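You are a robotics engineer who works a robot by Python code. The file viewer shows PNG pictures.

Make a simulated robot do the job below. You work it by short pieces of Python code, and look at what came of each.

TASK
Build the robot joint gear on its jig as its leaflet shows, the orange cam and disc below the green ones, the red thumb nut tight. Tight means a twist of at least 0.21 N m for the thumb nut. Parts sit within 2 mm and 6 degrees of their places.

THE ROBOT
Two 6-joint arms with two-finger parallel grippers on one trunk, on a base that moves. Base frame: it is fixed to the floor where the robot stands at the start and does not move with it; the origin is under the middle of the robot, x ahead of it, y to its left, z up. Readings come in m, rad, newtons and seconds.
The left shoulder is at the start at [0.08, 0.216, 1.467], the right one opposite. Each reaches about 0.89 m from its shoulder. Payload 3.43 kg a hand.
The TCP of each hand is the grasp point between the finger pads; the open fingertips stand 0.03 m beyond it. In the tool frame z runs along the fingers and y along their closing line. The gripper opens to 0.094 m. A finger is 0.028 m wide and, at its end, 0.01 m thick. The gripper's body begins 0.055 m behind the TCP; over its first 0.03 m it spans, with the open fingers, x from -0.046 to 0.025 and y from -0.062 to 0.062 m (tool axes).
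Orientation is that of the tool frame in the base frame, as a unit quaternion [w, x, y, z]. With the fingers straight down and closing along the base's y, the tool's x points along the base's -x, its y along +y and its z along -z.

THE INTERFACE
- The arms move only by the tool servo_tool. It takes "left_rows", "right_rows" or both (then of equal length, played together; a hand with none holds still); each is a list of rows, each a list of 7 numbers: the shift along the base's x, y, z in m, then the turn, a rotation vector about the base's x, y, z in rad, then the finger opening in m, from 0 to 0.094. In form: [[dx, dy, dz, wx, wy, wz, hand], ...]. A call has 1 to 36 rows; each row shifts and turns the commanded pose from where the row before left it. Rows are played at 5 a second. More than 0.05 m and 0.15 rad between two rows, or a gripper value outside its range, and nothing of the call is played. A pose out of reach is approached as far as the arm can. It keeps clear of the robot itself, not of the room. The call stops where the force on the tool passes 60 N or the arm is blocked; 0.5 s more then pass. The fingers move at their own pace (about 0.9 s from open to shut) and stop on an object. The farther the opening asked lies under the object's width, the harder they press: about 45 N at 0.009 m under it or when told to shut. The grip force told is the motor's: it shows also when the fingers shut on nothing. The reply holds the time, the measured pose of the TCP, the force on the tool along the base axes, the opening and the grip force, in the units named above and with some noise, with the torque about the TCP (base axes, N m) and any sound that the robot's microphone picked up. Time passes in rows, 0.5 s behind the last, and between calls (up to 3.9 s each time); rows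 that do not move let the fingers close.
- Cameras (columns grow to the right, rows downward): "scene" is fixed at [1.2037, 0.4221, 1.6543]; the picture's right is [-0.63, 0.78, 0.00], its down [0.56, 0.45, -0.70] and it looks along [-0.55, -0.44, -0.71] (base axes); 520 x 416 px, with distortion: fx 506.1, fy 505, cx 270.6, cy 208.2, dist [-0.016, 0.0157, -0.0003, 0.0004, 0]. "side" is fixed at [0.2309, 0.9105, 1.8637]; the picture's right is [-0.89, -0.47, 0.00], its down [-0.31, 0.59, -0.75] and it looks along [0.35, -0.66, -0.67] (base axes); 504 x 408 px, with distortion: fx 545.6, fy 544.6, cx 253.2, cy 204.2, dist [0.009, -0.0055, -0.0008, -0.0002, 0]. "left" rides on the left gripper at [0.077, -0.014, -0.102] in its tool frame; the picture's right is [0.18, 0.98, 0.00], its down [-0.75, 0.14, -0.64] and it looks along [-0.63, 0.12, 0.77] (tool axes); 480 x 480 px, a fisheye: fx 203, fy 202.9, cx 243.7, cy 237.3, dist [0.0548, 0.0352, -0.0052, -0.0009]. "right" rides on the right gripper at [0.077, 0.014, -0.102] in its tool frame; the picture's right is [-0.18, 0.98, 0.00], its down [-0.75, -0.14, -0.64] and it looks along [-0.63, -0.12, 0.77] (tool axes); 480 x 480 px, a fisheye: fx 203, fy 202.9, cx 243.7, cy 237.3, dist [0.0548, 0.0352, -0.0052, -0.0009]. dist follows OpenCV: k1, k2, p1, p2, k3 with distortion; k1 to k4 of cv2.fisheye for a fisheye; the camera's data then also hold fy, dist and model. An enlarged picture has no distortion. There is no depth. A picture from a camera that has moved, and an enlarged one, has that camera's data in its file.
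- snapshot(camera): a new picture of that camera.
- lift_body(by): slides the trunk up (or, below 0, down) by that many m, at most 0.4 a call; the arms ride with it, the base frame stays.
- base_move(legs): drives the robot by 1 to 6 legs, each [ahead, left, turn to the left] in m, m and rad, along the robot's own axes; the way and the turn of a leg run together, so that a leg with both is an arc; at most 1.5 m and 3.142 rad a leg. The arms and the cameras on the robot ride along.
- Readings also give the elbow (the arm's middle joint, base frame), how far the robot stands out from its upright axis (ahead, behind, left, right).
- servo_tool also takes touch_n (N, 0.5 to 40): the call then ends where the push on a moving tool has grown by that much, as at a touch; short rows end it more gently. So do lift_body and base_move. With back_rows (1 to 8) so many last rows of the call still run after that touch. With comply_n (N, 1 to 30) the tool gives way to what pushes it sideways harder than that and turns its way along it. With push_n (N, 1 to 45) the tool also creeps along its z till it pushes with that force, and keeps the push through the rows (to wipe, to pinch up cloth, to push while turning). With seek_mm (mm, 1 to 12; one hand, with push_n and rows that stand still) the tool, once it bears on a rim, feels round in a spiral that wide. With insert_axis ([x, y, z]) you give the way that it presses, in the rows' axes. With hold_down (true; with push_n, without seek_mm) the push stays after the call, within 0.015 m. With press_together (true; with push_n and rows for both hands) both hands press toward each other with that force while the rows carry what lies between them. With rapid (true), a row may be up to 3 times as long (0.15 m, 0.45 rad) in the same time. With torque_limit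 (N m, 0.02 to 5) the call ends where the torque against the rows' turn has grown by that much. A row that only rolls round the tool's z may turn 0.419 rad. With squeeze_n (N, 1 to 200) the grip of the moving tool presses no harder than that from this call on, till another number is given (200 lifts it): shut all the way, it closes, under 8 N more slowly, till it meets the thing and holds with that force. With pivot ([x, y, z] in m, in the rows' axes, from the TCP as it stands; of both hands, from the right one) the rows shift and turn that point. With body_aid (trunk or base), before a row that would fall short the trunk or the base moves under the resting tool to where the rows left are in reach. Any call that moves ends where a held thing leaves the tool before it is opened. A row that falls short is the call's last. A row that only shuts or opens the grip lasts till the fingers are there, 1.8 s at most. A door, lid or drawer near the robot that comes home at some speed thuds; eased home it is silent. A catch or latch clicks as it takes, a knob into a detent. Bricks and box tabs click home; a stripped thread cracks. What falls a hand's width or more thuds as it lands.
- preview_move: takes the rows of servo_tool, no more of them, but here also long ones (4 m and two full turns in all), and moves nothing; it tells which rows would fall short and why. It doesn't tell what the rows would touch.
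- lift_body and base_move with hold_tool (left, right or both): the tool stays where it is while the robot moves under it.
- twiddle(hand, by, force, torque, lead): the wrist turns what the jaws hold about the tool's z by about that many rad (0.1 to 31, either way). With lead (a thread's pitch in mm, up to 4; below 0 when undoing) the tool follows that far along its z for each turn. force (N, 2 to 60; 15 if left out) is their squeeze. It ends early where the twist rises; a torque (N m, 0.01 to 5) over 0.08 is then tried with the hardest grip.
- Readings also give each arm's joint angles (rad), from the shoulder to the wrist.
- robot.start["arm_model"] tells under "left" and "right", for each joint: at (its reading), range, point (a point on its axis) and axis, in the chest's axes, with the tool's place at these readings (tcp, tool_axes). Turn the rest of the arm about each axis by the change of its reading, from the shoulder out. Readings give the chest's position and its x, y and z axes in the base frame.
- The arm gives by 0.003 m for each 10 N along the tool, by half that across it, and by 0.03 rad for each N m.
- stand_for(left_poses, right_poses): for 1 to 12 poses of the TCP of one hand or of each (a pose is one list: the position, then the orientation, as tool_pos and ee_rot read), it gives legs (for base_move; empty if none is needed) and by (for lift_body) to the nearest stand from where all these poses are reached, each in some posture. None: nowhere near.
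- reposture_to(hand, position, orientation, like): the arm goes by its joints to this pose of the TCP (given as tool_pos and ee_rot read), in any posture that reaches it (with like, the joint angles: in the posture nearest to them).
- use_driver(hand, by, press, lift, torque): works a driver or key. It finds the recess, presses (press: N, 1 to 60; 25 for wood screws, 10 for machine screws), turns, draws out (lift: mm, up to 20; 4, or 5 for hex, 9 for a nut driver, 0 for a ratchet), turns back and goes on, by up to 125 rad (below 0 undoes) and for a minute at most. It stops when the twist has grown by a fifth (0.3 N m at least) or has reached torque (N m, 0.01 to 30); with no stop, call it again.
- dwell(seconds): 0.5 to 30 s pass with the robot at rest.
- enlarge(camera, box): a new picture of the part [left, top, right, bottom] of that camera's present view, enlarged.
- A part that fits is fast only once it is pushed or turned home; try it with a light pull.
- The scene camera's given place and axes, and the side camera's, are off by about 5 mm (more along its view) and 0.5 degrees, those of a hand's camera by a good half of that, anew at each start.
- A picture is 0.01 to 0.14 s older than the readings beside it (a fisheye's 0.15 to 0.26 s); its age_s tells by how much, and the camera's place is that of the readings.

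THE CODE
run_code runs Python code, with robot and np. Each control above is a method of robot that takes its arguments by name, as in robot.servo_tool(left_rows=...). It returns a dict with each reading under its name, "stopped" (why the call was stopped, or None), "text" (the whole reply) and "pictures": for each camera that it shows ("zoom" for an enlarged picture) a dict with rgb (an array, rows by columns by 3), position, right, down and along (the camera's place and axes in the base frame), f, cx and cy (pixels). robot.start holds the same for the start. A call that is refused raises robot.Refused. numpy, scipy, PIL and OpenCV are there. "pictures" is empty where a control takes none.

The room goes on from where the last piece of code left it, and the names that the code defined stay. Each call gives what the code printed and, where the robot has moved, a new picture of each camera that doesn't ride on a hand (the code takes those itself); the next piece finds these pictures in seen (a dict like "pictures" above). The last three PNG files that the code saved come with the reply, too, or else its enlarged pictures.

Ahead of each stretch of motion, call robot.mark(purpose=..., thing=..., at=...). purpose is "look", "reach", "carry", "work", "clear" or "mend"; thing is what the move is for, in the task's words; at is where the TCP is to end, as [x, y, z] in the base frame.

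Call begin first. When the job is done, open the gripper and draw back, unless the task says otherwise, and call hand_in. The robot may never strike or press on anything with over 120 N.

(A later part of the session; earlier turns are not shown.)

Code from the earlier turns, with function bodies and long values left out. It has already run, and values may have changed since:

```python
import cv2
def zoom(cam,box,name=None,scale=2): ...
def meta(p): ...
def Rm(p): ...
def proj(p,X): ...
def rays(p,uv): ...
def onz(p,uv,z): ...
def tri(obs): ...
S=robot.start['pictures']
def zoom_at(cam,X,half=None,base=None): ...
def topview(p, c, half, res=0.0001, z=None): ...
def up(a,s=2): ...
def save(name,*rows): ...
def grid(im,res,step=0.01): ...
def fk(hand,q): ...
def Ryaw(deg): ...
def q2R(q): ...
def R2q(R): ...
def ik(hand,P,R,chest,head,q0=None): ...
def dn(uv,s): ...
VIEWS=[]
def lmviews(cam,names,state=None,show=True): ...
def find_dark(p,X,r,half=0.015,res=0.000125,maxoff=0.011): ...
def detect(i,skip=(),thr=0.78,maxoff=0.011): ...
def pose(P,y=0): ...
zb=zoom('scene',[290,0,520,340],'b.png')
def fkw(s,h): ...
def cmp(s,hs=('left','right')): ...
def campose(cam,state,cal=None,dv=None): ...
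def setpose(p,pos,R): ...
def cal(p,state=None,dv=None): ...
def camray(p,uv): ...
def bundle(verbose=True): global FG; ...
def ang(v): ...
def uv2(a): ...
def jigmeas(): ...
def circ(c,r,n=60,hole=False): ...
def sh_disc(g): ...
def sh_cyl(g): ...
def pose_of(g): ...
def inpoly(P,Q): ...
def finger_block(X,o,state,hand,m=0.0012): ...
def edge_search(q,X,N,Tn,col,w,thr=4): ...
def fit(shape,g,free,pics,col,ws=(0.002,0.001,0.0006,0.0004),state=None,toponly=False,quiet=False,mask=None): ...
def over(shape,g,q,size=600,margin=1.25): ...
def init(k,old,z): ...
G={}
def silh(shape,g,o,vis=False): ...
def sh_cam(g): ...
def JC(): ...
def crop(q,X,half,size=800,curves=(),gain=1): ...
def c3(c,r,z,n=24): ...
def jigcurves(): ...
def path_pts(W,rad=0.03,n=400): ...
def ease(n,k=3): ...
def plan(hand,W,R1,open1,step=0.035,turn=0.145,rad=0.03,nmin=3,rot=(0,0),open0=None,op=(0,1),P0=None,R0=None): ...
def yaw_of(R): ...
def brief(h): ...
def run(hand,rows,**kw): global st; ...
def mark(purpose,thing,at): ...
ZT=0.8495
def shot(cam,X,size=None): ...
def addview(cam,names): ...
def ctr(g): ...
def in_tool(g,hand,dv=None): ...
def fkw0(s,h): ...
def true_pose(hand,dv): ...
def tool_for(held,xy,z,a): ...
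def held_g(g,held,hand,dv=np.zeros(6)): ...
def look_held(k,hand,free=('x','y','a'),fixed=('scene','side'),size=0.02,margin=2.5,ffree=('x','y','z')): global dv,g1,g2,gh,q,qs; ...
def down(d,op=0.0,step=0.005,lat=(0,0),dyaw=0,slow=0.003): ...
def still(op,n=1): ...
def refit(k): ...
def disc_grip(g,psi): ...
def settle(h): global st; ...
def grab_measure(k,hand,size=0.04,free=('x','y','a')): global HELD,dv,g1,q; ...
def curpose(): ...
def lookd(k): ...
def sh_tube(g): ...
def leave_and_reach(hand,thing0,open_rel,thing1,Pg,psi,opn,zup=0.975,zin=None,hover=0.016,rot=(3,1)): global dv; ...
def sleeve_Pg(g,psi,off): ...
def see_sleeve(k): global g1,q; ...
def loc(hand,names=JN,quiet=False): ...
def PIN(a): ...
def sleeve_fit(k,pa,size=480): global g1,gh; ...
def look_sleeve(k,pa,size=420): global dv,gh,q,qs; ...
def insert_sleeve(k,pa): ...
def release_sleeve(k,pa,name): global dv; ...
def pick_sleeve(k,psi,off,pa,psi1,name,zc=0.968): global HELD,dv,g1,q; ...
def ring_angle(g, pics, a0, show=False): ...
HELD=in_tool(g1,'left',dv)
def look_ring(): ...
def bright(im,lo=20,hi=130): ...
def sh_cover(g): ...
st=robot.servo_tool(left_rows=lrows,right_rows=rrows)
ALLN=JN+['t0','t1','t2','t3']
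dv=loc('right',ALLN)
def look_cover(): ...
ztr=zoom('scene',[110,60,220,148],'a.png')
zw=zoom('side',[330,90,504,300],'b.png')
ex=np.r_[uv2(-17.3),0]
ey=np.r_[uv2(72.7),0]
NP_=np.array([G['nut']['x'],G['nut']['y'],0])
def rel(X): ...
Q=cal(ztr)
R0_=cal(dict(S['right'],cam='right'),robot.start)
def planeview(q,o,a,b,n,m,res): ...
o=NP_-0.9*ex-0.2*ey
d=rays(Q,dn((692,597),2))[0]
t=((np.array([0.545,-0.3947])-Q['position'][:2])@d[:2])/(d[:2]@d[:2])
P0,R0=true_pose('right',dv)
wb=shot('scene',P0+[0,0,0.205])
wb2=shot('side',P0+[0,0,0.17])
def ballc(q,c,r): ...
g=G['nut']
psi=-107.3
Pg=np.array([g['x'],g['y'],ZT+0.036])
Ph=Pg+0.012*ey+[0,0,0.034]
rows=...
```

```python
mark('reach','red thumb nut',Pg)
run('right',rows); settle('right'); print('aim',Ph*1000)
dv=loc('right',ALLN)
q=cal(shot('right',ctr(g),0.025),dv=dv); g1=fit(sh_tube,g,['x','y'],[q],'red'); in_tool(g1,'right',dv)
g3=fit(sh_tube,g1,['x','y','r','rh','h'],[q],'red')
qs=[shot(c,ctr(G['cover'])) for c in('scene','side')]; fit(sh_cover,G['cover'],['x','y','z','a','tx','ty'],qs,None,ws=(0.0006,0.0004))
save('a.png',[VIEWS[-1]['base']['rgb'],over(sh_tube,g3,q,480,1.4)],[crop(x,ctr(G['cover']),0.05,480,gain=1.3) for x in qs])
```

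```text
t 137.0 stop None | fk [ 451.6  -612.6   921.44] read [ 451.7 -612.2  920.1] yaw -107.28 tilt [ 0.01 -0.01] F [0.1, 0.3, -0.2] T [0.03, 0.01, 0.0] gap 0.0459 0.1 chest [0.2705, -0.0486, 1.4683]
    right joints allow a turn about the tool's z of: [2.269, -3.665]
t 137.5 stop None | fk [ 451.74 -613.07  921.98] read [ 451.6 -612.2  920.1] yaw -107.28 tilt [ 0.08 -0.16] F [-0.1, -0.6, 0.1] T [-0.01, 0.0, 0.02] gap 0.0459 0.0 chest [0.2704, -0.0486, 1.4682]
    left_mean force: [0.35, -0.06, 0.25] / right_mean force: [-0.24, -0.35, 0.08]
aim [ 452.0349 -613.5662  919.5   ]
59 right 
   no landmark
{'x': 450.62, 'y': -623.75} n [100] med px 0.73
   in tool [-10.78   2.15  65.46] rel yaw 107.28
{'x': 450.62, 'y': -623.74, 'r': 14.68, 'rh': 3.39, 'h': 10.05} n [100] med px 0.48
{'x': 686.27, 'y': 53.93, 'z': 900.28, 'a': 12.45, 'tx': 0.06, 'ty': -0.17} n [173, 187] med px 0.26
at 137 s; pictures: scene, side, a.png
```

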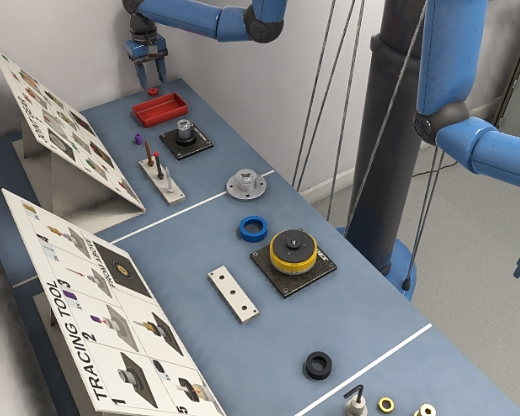

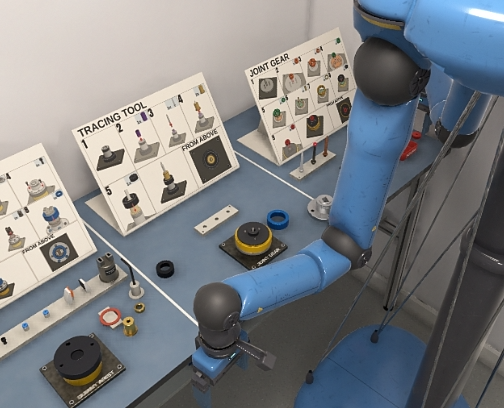

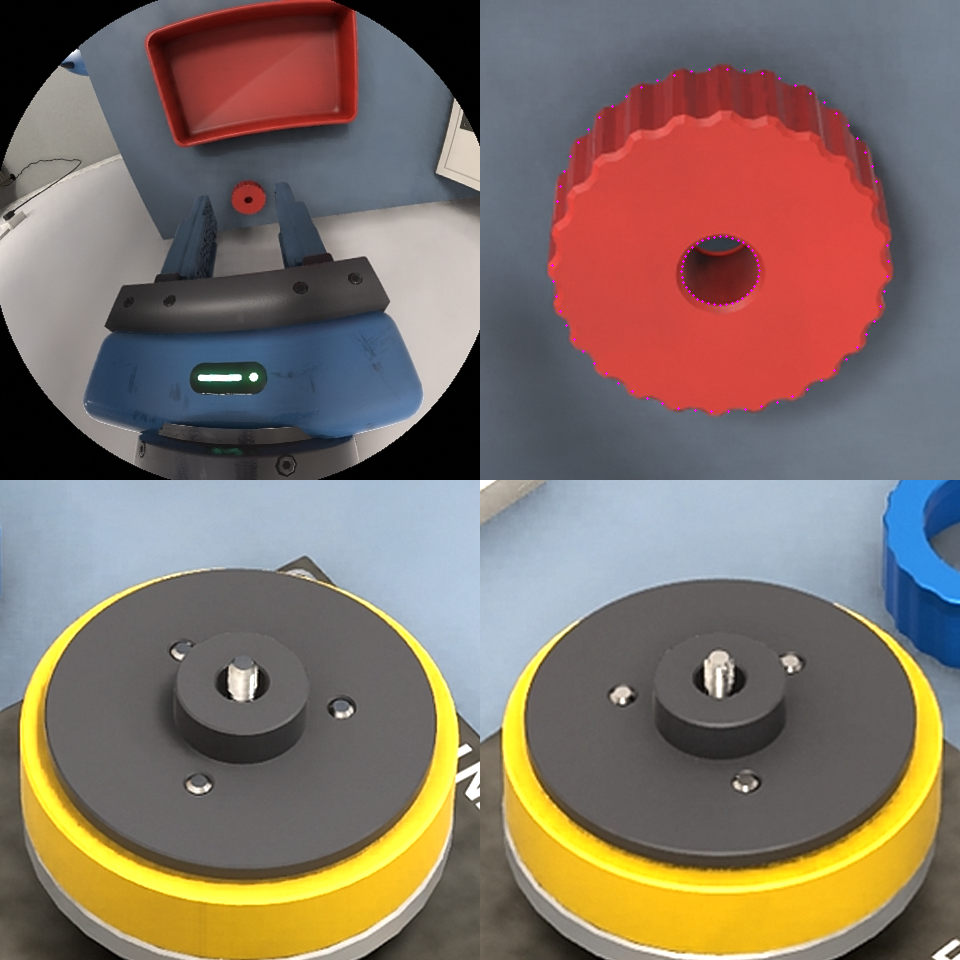

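```python
G['nut']=g3
P0,R0=true_pose('right',dv); Pg=np.array([g3['x'],g3['y'],g3['z']+0.0302])
run('right',plan('right',[Pg+[0,0,0.02],Pg],Ryaw(psi),0.046,step=0.005,P0=P0,R0=R0,rad=0.01),touch_n=6); settle('right')
assert st['stopped'] is None
grab_measure('nut','right',size=0.025,free=('x','y','z'))
```

```text
t 139.8 stop None | fk [ 450.58 -622.82  884.09] read [ 451.9 -622.9  885.2] yaw -107.34 tilt [-0.24  0.26] F [0.0, 0.2, 0.0] T [0.01, -0.03, 0.01] gap 0.0459 0.0 chest [0.2696, -0.0483, 1.4667]
    right joints allow a turn about the tool's z of: [2.269, -3.665]
t 140.3 stop None | fk [ 450.58 -622.82  884.09] read [ 451.8 -622.7  885.2] yaw -107.34 tilt [-0.24  0.26] F [0.3, -0.6, -1.0] T [-0.01, 0.0, 0.02] gap 0.0459 0.2 chest [0.2696, -0.0483, 1.4667]
    left_mean force: [-0.06, -0.45, -0.07] / right_mean force: [-0.06, 0.09, -0.18]
60 right 
   no landmark
{'x': 450.26, 'y': -624.08, 'z': 855.4} n [95] med px 0.58
   in tool [-1.63 -0.34 29.24] rel yaw 107.34
at 140 s; pictures: scene, side, 996_zoom.png
```

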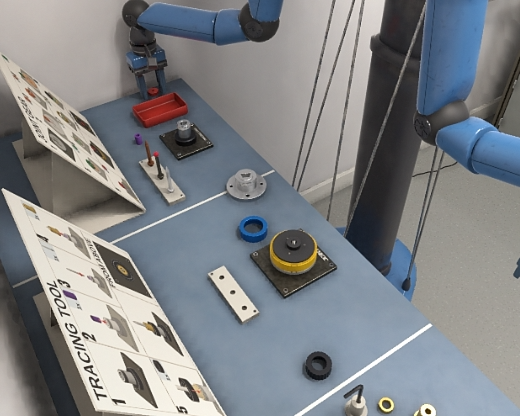

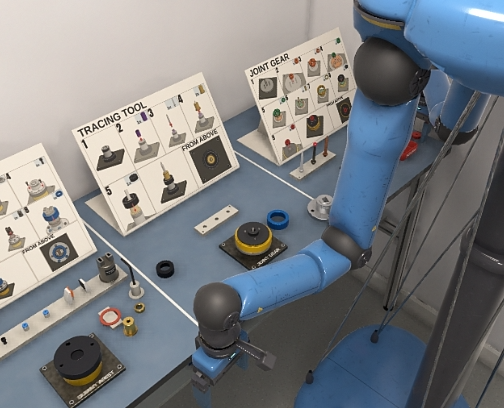

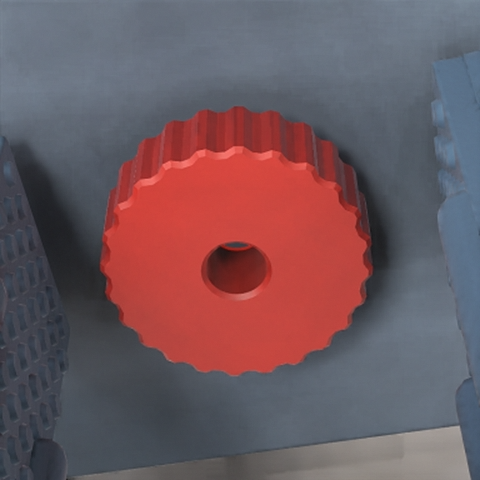

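```python
P0,R0=true_pose('right',dv); d=(np.array([g1['x'],g1['y']])-P0[:2])*0.75; G['nut']=g1
run('right',[[float(d[0]),float(d[1]),0.0003,0,0,0,0.046]]+still(0.0),squeeze_n=25); settle('right')
grab_measure('nut','right',size=0.025,free=('x','y','z'))
assert 0.026<st['right_finger_gap']<0.031
def add_yaw(rows,deg,i0,i1):
    e=np.diff(ease(i1-i0,2))*np.radians(deg)
    for i,w in zip(range(i0,i1),e): rows[i][5]+=float(w)
    return rows
P0,R0=true_pose('right',dv); psi1=125; R1=Ryaw(psi1); P1=np.r_[JC()[:2],0.9211+0.006+0.005]-R1@HELD[0]
rows=plan('right',[np.r_[(P0+0.012*ey)[:2],0.975],[0.60,-0.33,0.99],np.r_[P1[:2],0.992],P1],R0,0.0,rad=0.04,P0=P0,R0=R0,nmin=36)
rows=add_yaw(rows,psi1-yaw_of(R0),6,35)
print(len(rows),np.abs(np.array(rows)[:,5]).max(),(P0+np.cumsum(np.array(rows)[:,:3],0)).round(3)[[0,1,2,3,4,5,6,7,-4,-3,-2,-1]])
pv=robot.preview_move(right_rows=rows)['text']; assert 'every row' in pv,pv
mark('carry','red thumb nut',P1-[0,0,0.006])
run('right',rows); settle('right'); print('aim',P1*1000)
def look_nut():
    look_held('nut','right',free=('x','y','z'),size=0.025,margin=1.8,ffree=('x','y','z')); print('cur',curpose()*[1000,1000,1000,1],'target',JC()[:2]*1000)
look_nut()
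```

```text
t 141.5 stop None | fk [ 450.39 -624.23  884.12] read [ 451.1 -625.3  884.7] yaw -107.23 tilt [-0.26  0.32] F [-0.3, 0.0, -0.2] T [0.01, 0.02, 0.0] gap 0.0294 14.7 chest [0.2696, -0.0483, 1.4668]
    right joints allow a turn about the tool's z of: [2.269, -3.665]
t 142.0 stop None | fk [ 450.6  -624.43  885.3 ] read [ 451.1 -624.9  884.9] yaw -107.23 tilt [-0.24  0.27] F [-0.4, -0.4, -0.4] T [-0.03, 0.0, 0.03] gap 0.0291 21.9 chest [0.2697, -0.0483, 1.4667]
    left_mean force: [0.16, -0.25, 0.67] / right_mean force: [-0.14, 0.06, 0.28]
61 right 
   no landmark
{'x': 450.79, 'y': -624.25, 'z': 855.44} n [74] med px 0.76
   in tool [ 0.28 -0.02 29.66] rel yaw 107.23
36 0.14475388307144338 [[ 0.451 -0.624  0.893]
 [ 0.452 -0.622  0.909]
 [ 0.453 -0.619  0.932]
 [ 0.455 -0.613  0.955]
 [ 0.462 -0.598  0.972]
 [ 0.473 -0.577  0.977]
 [ 0.484 -0.556  0.978]
 [ 0.495 -0.535  0.979]
 [ 0.68   0.026  0.991]
 [ 0.685  0.048  0.984]
 [ 0.686  0.054  0.97 ]
 [ 0.686  0.054  0.962]]
t 149.6 stop None | fk [685.26  56.02 960.74] read [685.6  55.6 961.2] yaw 124.75 tilt [0.38 0.11] F [-0.1, 0.5, 0.0] T [0.01, -0.01, 0.01] gap 0.0291 21.6 chest [0.2695, -0.0486, 1.4668]
    right joints allow a turn about the tool's z of: [4.363, -1.396]
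t 150.1 stop None | fk [685.1   56.06 960.56] read [685.7  55.9 961.4] yaw 124.75 tilt [0.29 0.02] F [-0.3, 0.0, 0.0] T [0.01, 0.02, -0.01] gap 0.0291 21.6 chest [0.2697, -0.0481, 1.4667]
    left_mean force: [-0.46, -0.22, 0.38] / right_mean force: [-0.14, 0.41, -0.1]
aim [686.2668  54.3173 961.7607]
62 right j0 [0.3  1.96] 0.87; j1 [0.35 2.18] 0.89; j2 [0.02 2.56] 0.79; j3 [0.32 2.41] 0.87; r1 [0.49 2.41] 0.92
   dv [-0.29 -2.06 -0.38 -0.61  0.1  -0.82] true tcp [684.82  54.   960.18] cost 6.2
pred [685.14  53.77 930.52] -128.07 tilt [-0.04  0.07]
{'x': 685.17, 'y': 53.6, 'z': 930.88} n [79] med px 0.35
   in tool [ 0.44  0.05 29.3 ] rel yaw -252.77
{'x': 682.22, 'y': 59.05, 'z': 937.34} n [0, 72] med px 0.23
cur [ 683.6973   56.3218  934.1085 -128.0731] target [686.4425  54.0986]
at 150 s; pictures: scene, side, a.png
```

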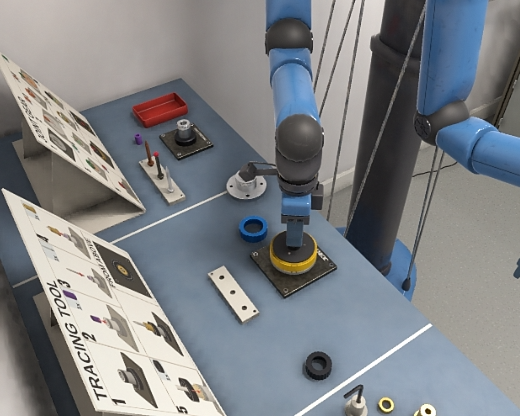

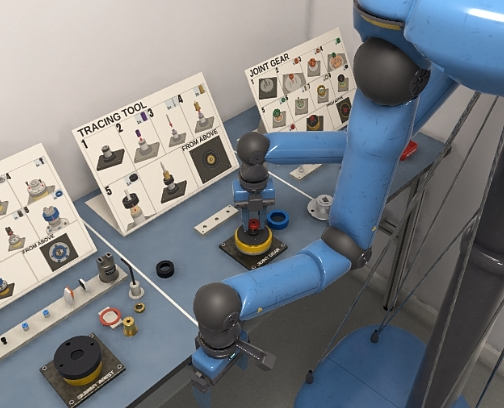

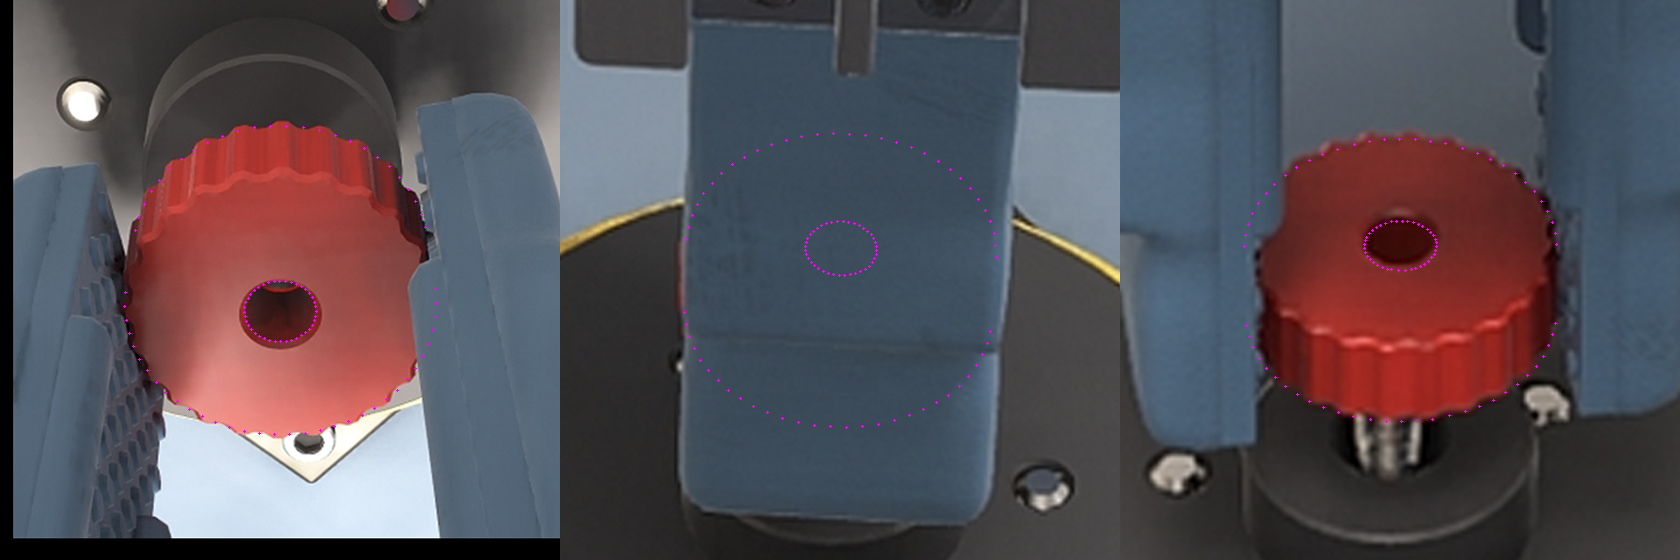

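```python
def look_nut(size=420):
    global dv,q,qs,g1
    dv=loc('right'); gh=held_g(G['nut'],HELD,'right',dv); q=cal(shot('right',ctr(gh),0.025),dv=dv); qs=[shot(c,ctr(gh)) for c in('scene','side')]
    g1=fit(sh_tube,gh,['x','y','z'],[q]+qs,'red'); in_tool(g1,'right',dv)
    print('   err',((JC()[:2]-[g1['x'],g1['y']])*1000).round(2),'nut foot z %.2f'%((g1['z']-0.006)*1000),'(stud top 921.1, hub top 915.3)')
    save('a.png',[over(sh_tube,g1,x,size,1.8) for x in[q]+qs])
g1=fit(sh_tube,g1,['x','y','z'],[q]+qs,'red'); HELD=in_tool(g1,'right',dv)
d=JC()[:2]-[g1['x'],g1['y']]
run('right',[[float(d[0]*0.65),float(d[1]*0.65),-0.002,0,0,0,0.0]]); settle('right'); look_nut()
d=JC()[:2]-[g1['x'],g1['y']]
if np.linalg.norm(d)<0.0008:
    run('right',[[float(d[0]*0.65),float(d[1]*0.65),-0.001,0,0,0,0.0]]+down(0.005,step=0.001,slow=0),touch_n=4); settle('right'); look_nut()
```

```text
{'x': 685.25, 'y': 53.4, 'z': 931.22} n [80, 0, 71] med px 0.31
   in tool [ 0.65  0.09 28.97] rel yaw -252.77
t 150.7 stop None | fk [685.59  56.48 958.21] read [687.   56.3 957.7] yaw 124.75 tilt [ 0.2  -0.06] F [-0.4, 0.7, 0.1] T [0.0, 0.01, -0.01] gap 0.0291 21.8 chest [0.2698, -0.048, 1.4667]
    right joints allow a turn about the tool's z of: [4.363, -1.396]
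t 151.2 stop None | fk [685.59  56.48 958.21] read [687.   56.3 957.8] yaw 124.75 tilt [ 0.2  -0.06] F [-0.2, 0.8, 0.0] T [0.04, 0.0, -0.01] gap 0.0291 21.9 chest [0.2698, -0.048, 1.4667]
    left_mean force: [-0.23, 0.11, 0.08] / right_mean force: [-0.29, -0.31, -0.44]
63 right j0 [-0.04  1.51] 0.87; j1 [-0.38  1.91] 0.89; j2 [-0.28  1.3 ] 0.85; j3 [-0.58  1.56] 0.88; r1 [-0.93  1.66] 0.93
   dv [ 0.45 -1.81  0.71 -0.16 -0.01 -1.08] true tcp [686.04  54.67 958.92] cost 3.9
{'x': 686.41, 'y': 54.23, 'z': 929.59} n [76, 0, 77] med px 0.36
   in tool [ 0.48  0.01 29.33] rel yaw -252.77
   err [ 0.04 -0.13] nut foot z 923.59 (stud top 921.1, hub top 915.3)
t 153.1 stop stopped in row 6 (right hand): the force on the tool changed by as much as was asked; the commanded pose now lies on the row's line, as far along as the tool got | fk [685.62  56.58 954.25] read [685.7  55.  952.9] yaw 124.75 tilt [ 0.25 -0.02] F [0.3, -0.4, 0.8] T [0.04, -0.02, 0.01] gap 0.0291 21.9 chest [0.2696, -0.0481, 1.4668]
    right joints allow a turn about the tool's z of: [4.363, -1.396] / stopped in row 6 (right hand): the force on the tool changed by as much as was asked; the commanded pose now lies on the row's line, as far along as the tool got
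t 153.6 stop None | fk [685.62  56.48 954.25] read [685.7  55.  952.9] yaw 124.75 tilt [ 0.25 -0.02] F [1.0, -0.1, 0.0] T [0.03, -0.01, 0.05] gap 0.0291 22.4 chest [0.2696, -0.0482, 1.4668]
    left_mean force: [-0.16, -0.11, -0.24] / right_mean force: [-0.4, 0.2, 0.5]
64 right j0 [-0.08  1.76] 0.87; j1 [-0.2   2.11] 0.89; j2 [-0.25  1.75] 0.84; j3 [-0.31  2.1 ] 0.87; r1 [-0.41  2.17] 0.93
   dv [ 0.3  -2.    0.21 -0.08  0.34 -1.36] true tcp [685.92  54.48 954.45] cost 4.1
{'x': 686.33, 'y': 53.98, 'z': 924.98} n [75, 0, 76] med px 0.35
   in tool [ 0.56  0.04 29.47] rel yaw -252.77
   err [0.11 0.12] nut foot z 918.98 (stud top 921.1, hub top 915.3)
at 154 s; pictures: scene, side, a.png
```

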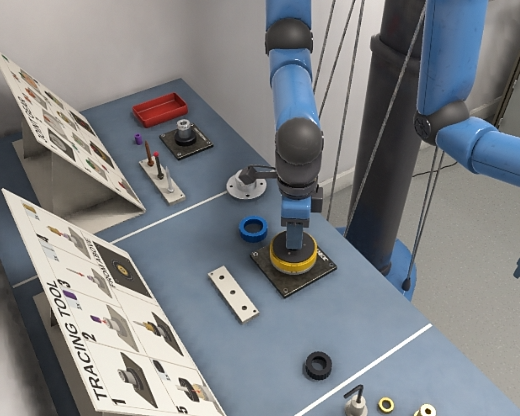

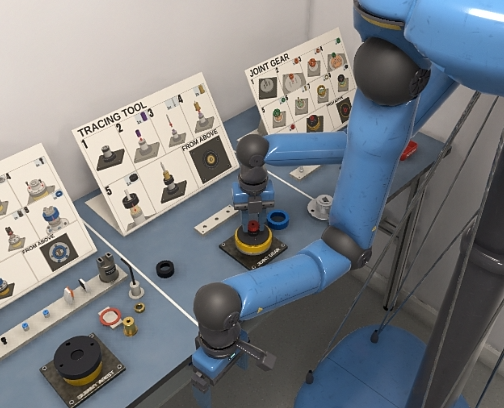

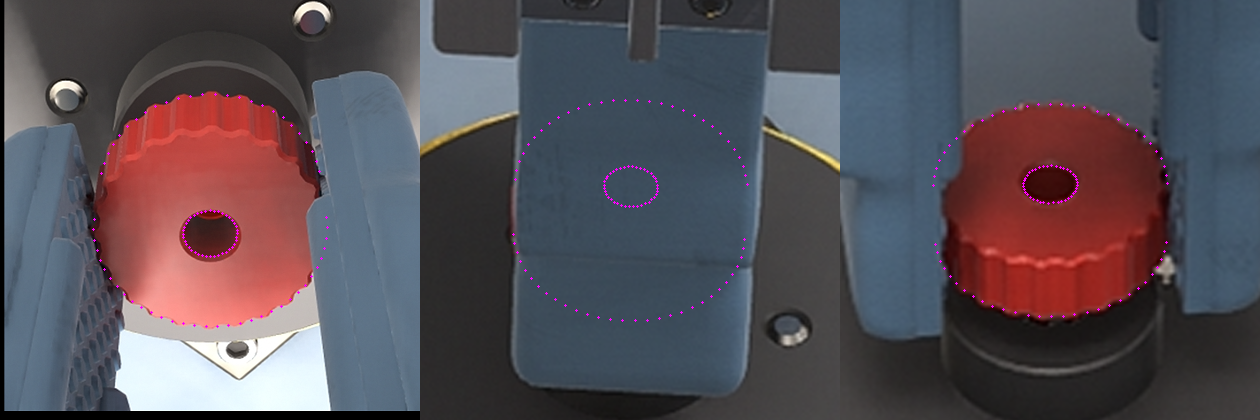

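```python
HELD=in_tool(g1,'right',dv); P0,R0=true_pose('right',dv)
mark('work','red thumb nut',np.r_[JC()[:2],P0[2]-0.004])
piv=[float(JC()[0]-P0[0])*0.8,float(JC()[1]-P0[1])*0.8,0.03]
rows=[[0,0,0,0,0,-float(w),0.0] for w in np.diff(ease(16,2))*4.2]
try: run('right',rows,push_n=4,torque_limit=0.18,pivot=piv)
except robot.Refused as e:
    print('refused',e); run('right',rows,push_n=4,torque_limit=0.18)
settle('right'); look_nut()
```

```text
in tool [ 0.56  0.04 29.47] rel yaw -252.77
t 157.2 stop None | fk [686.21  54.77 953.36] read [687.1  53.6 953.9] yaw -116.06 tilt [-0.16  0.21] F [-0.7, 0.0, 3.2] T [-0.01, 0.02, 0.0] gap 0.0291 22.5 chest [0.2692, -0.048, 1.4668]
    right joints allow a turn about the tool's z of: [0.175, -5.585]
t 157.8 stop None | fk [686.33  54.63 953.38] read [687.1  53.6 953.9] yaw -116.18 tilt [-0.16  0.22] F [-0.8, 0.6, 3.0] T [-0.01, -0.01, 0.03] gap 0.0291 22.0 chest [0.2693, -0.0481, 1.4668]
    left_mean force: [0.16, -0.2, 0.36] / right_mean force: [-0.43, -0.23, 3.61]
65 right j1 [0.14 1.6 ] 0.90; j2 [0.06 1.19] 0.86; j3 [-0.08  1.37] 0.86; r0 [-0.22  1.99] 0.94; r1 [-0.33  1.54] 0.93
   dv [-0.03 -1.21  0.53 -0.38 -0.46 -0.96] true tcp [686.3   53.42 953.91] cost 2.3
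{'x': 686.55, 'y': 54.07, 'z': 924.58} n [77, 57, 17] med px 0.48
   in tool [ 0.63  0.04 29.33] rel yaw 107.23
   err [-0.11  0.03] nut foot z 918.58 (stud top 921.1, hub top 915.3)
at 158 s; pictures: scene, side, a.png
```

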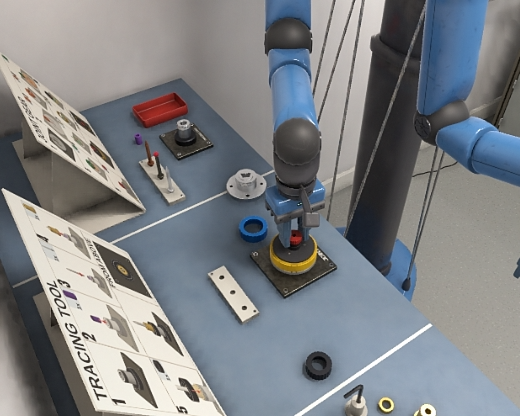

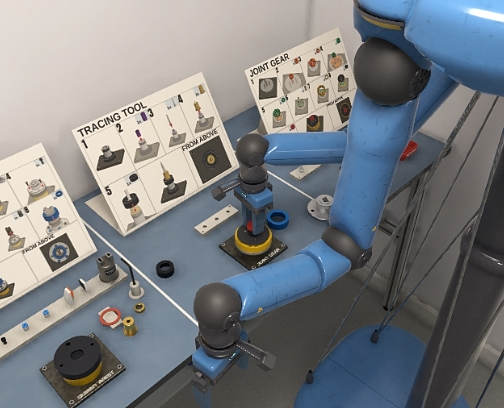

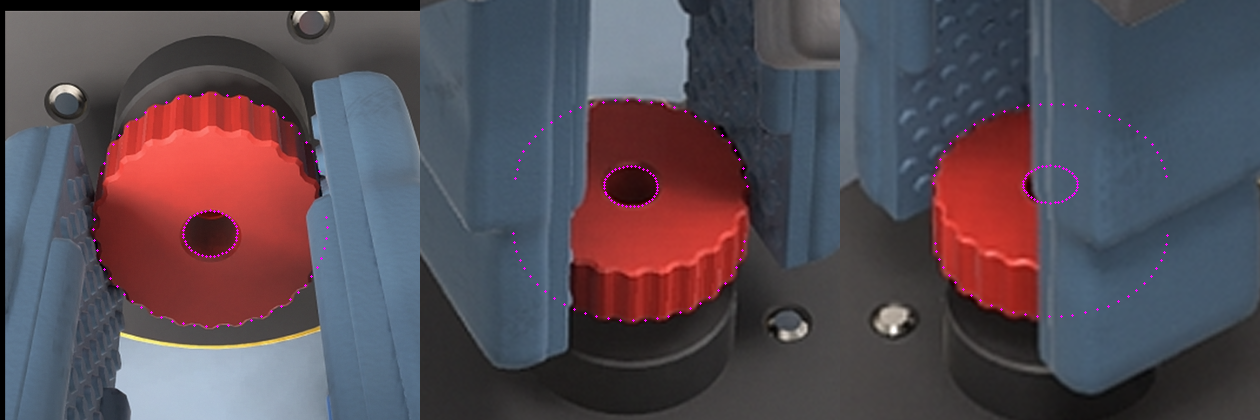

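```python
P0,R0=true_pose('right',dv); d=(JC()[:2]-P0[:2])*0.7
rows=still(0.038,2)+[[float(d[0]*e),float(d[1]*e),float(0.0008*e),0,0,float(e*2.0),0.038] for e in np.diff(ease(7,2))]
G['nut']=dict(g1,tx=0,ty=0)
run('right',still(0.038))
try: run('right',rows[2:])
except robot.Refused as e:
    print('refused',e); run('right',[[float(d[0]),float(d[1]),0.0008,0,0,0.14,0.038]]+[[0,0,0,0,0,0.31,0.038]]*6)
settle('right'); grab_measure('nut','right',size=0.025,free=('x','y','z'))
save('a.png',over(sh_tube,g1,q,300,1.8))
if np.linalg.norm(HELD[0][:2])<0.001:
    st=robot.twiddle(hand='right',by=26,force=15,torque=0.32,lead=1.0); brief('right')
    settle('right'); look_nut()
```

```text
t 158.6 stop None | fk [686.62  54.63 951.81] read [685.8  54.6 951.1] yaw -115.78 tilt [-0.18  0.21] F [-0.7, -0.1, -0.3] T [0.01, -0.01, 0.01] gap 0.0381 0.1 chest [0.2698, -0.0481, 1.4667]
    left_mean force: [-0.02, 0.22, 0.23] / right_mean force: [-0.24, -0.34, 1.43] / right joints allow a turn about the tool's z of: [0.175, -5.585]
t 160.5 stop None | fk [686.68  54.92 953.  ] read [686.6  53.7 953.5] yaw -1.18 tilt [-0.01 -0.16] F [-0.4, 0.0, -0.4] T [-0.04, 0.0, -0.02] gap 0.0381 0.0 chest [0.2697, -0.0481, 1.4668]
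    right joints allow a turn about the tool's z of: [2.269, -3.665]
t 161.0 stop None | fk [686.53  54.79 952.58] read [686.6  53.7 953.5] yaw -1.23 tilt [-0.05 -0.2 ] F [0.1, 0.7, -0.1] T [0.01, -0.08, 0.02] gap 0.0381 0.1 chest [0.2697, -0.0481, 1.4667]
    left_mean force: [-0.04, -0.26, -0.14] / right_mean force: [-0.12, 0.17, 0.31]
66 right j0 [0.13 0.68] 0.86; j2 [-0.03  0.33] 0.87
   dv [-0.13 -0.51  0.66  0.01  0.02 -0.1 ] true tcp [686.39  54.28 953.24] cost 0.1
{'x': 686.63, 'y': 54.32, 'z': 924.18} n [100] med px 0.50
   in tool [-0.26  0.15 29.06] rel yaw -7.77
t 224.5 stop the twist at the wrist rose to the torque asked for | fk [687.17  55.7  947.82] read [687.8  55.4 947.4] yaw 9.73 tilt [-0.43 -0.21] F [-0.4, -0.9, 0.3] T [0.01, -0.01, 0.02] gap 0.0452 0.1 chest [0.2698, -0.0481, 1.4667]
    left_mean force: [0.0, -0.18, -0.01] / right_mean force: [-0.29, -0.35, 0.39] / fingers rolled: 21.712 / strokes: 10
t 225.0 stop None | fk [686.81  55.43 947.88] read [687.8  55.4 947.5] yaw 9.73 tilt [-0.51 -0.29] F [0.7, -0.3, 0.3] T [-0.02, 0.0, 0.01] gap 0.0452 0.0 chest [0.2697, -0.0481, 1.4667]
    left_mean force: [-0.11, -0.32, 0.21] / right_mean force: [0.1, 0.18, -0.46]
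67 right j0 [-0.    0.87] 0.85; j1 [-0.11  1.01] 0.91; j2 [-0.12  0.7 ] 0.87; j3 [-0.47  0.81] 0.90
   dv [-0.01 -0.87  0.4   0.21 -0.15 -0.55] true tcp [686.8   54.56 948.28] cost 1.8
{'x': 686.18, 'y': 54.29, 'z': 921.04} n [100, 87, 20] med px 0.76
   in tool [ 0.41 -0.08 27.24] rel yaw -7.77
   err [ 0.26 -0.19] nut foot z 915.04 (stud top 921.1, hub top 915.3)
at 225 s; pictures: scene, side, a.png
```

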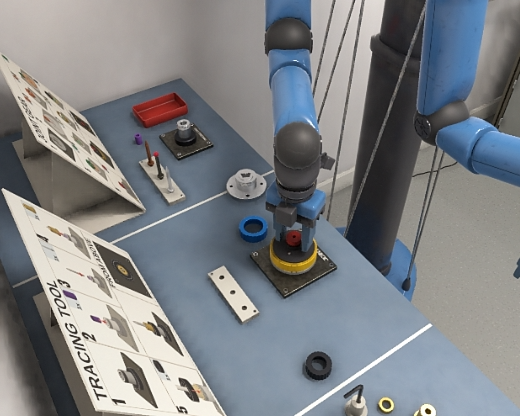

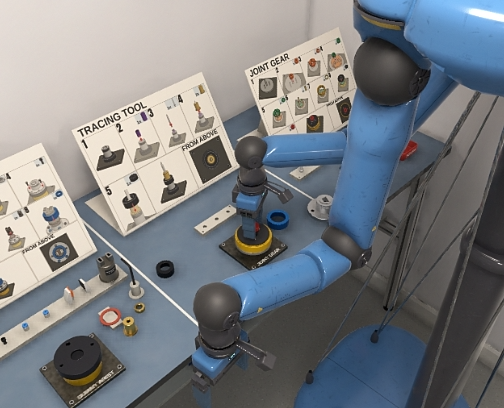

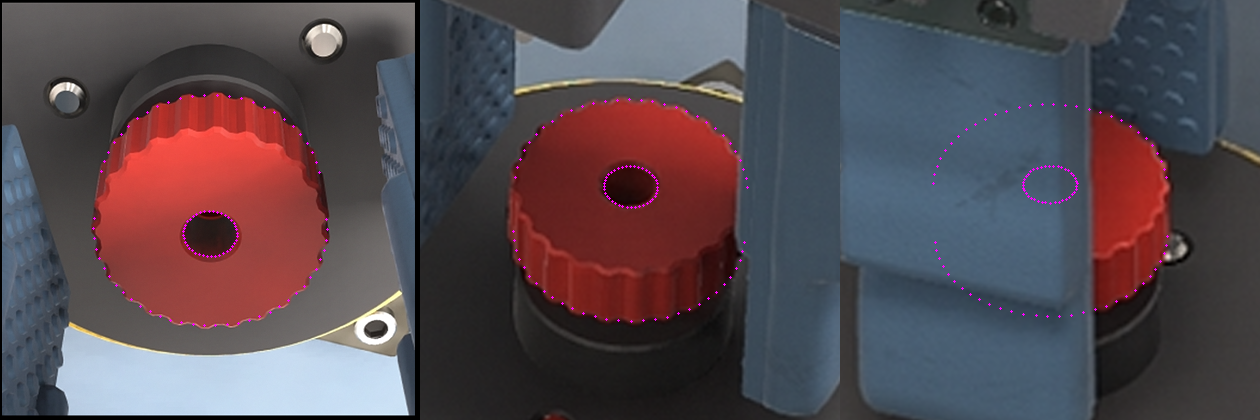

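```python
G['nut']=dict(g1,tx=0,ty=0)
P0,R0=true_pose('right',dv); end=np.array([0.64,-0.13,1.005])
rows=plan('right',[np.r_[P0[:2],1.005],end],R0,0.06,rad=0.03,P0=P0,R0=R0,step=0.028,open0=0.045,op=(0,0.4))
pv=robot.preview_move(right_rows=rows)['text']; assert 'every row' in pv,pv
mark('clear','red thumb nut',end); run('right',rows); settle('right')
qs=[shot(c,ctr(G['cover'])) for c in('scene','side')]
print('jig',JC()*1000)
fit(sh_tube,G['nut'],['x','y','z','tx','ty'],qs,'red'); fit(sh_cover,G['cover'],['x','y','z','tx','ty'],qs,None,ws=(0.0006,0.0004)); fit(sh_cyl,G['ring'],['x','y','z'],qs,'yellow',ws=(0.0008,0.0004))
save('a.png',[crop(x,ctr(G['cover']),0.06,640,gain=1.2) for x in qs])
now={c:robot.snapshot(camera=c)['pictures'][c]['rgb'] for c in('scene','side')}
save('b.png',[np.clip(np.abs(now[c].astype(int)-S[c]['rgb'].astype(int))*2,0,255).astype(np.uint8) for c in now])
```

```text
t 227.8 stop None | fk [ 640.02 -129.12 1003.88] read [ 639.2 -128.7 1004.5] yaw 9.83 tilt [-0.67 -0.18] F [0.3, 1.1, -0.1] T [0.02, 0.01, 0.04] gap 0.0605 0.2 chest [0.2697, -0.0481, 1.4668]
    right joints allow a turn about the tool's z of: [2.618, -3.142]
t 228.3 stop None | fk [ 639.6  -129.75 1004.4 ] read [ 639.5 -130.8 1004.6] yaw 9.78 tilt [-0.73 -0.32] F [-0.1, 0.2, 0.1] T [0.01, -0.01, 0.01] gap 0.0605 0.1 chest [0.2697, -0.0482, 1.4667]
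    left_mean force: [0.03, 0.13, -0.09] / right_mean force: [-0.5, 0.21, -0.06]
jig [686.4425  54.0986 862.3698]
{'x': 686.38, 'y': 54.13, 'z': 921.03, 'tx': -0.48, 'ty': -0.23} n [100, 100] med px 0.25
{'x': 686.28, 'y': 53.96, 'z': 900.04, 'tx': 0.03, 'ty': -0.17} n [167, 186] med px 0.25
{'x': 686.09, 'y': 53.57, 'z': 879.89} n [120, 119] med px 0.22
at 228 s; pictures: scene, side, a.png, b.png
```

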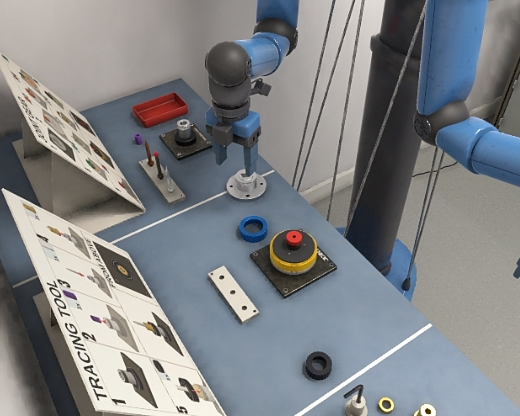

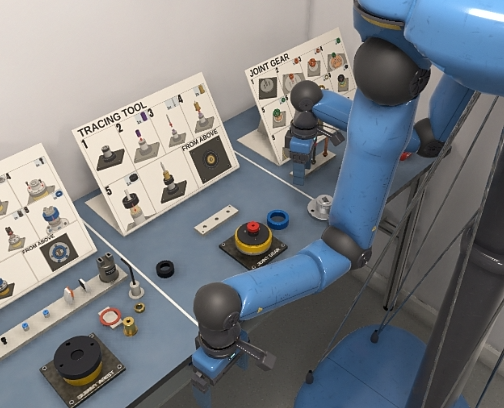

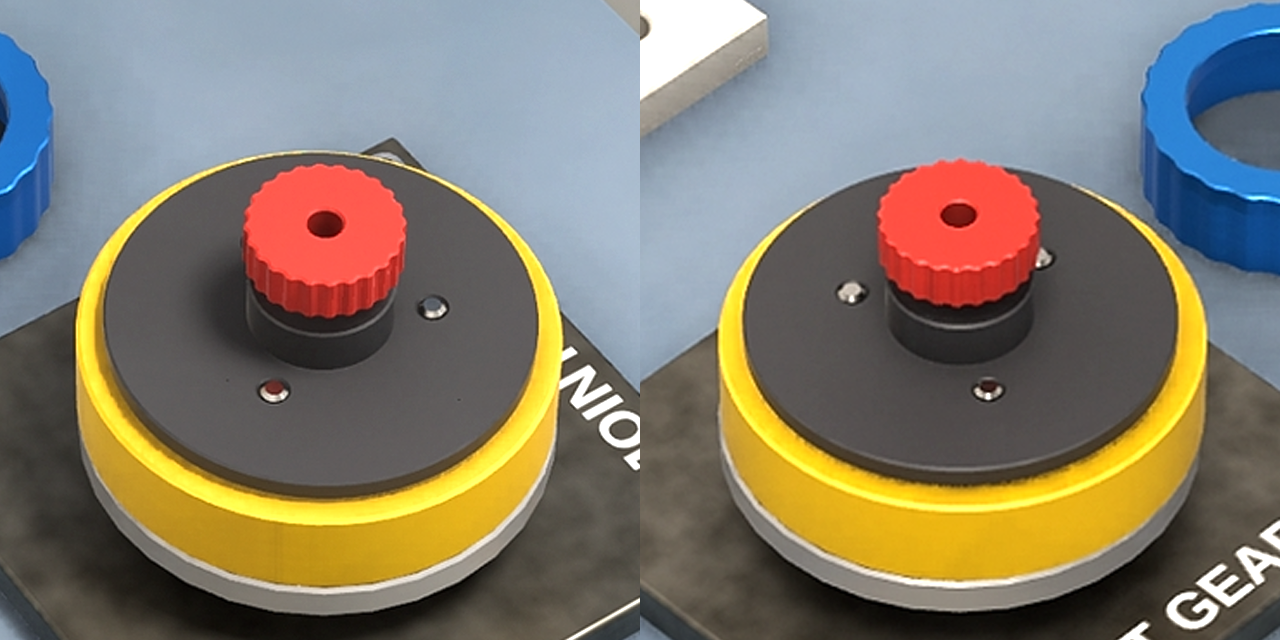

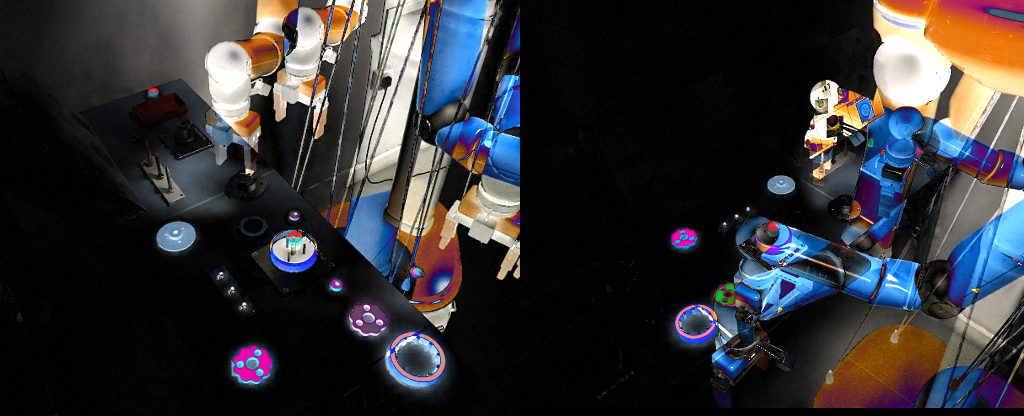

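Request:
hand_in()

```text
Handed in.
```

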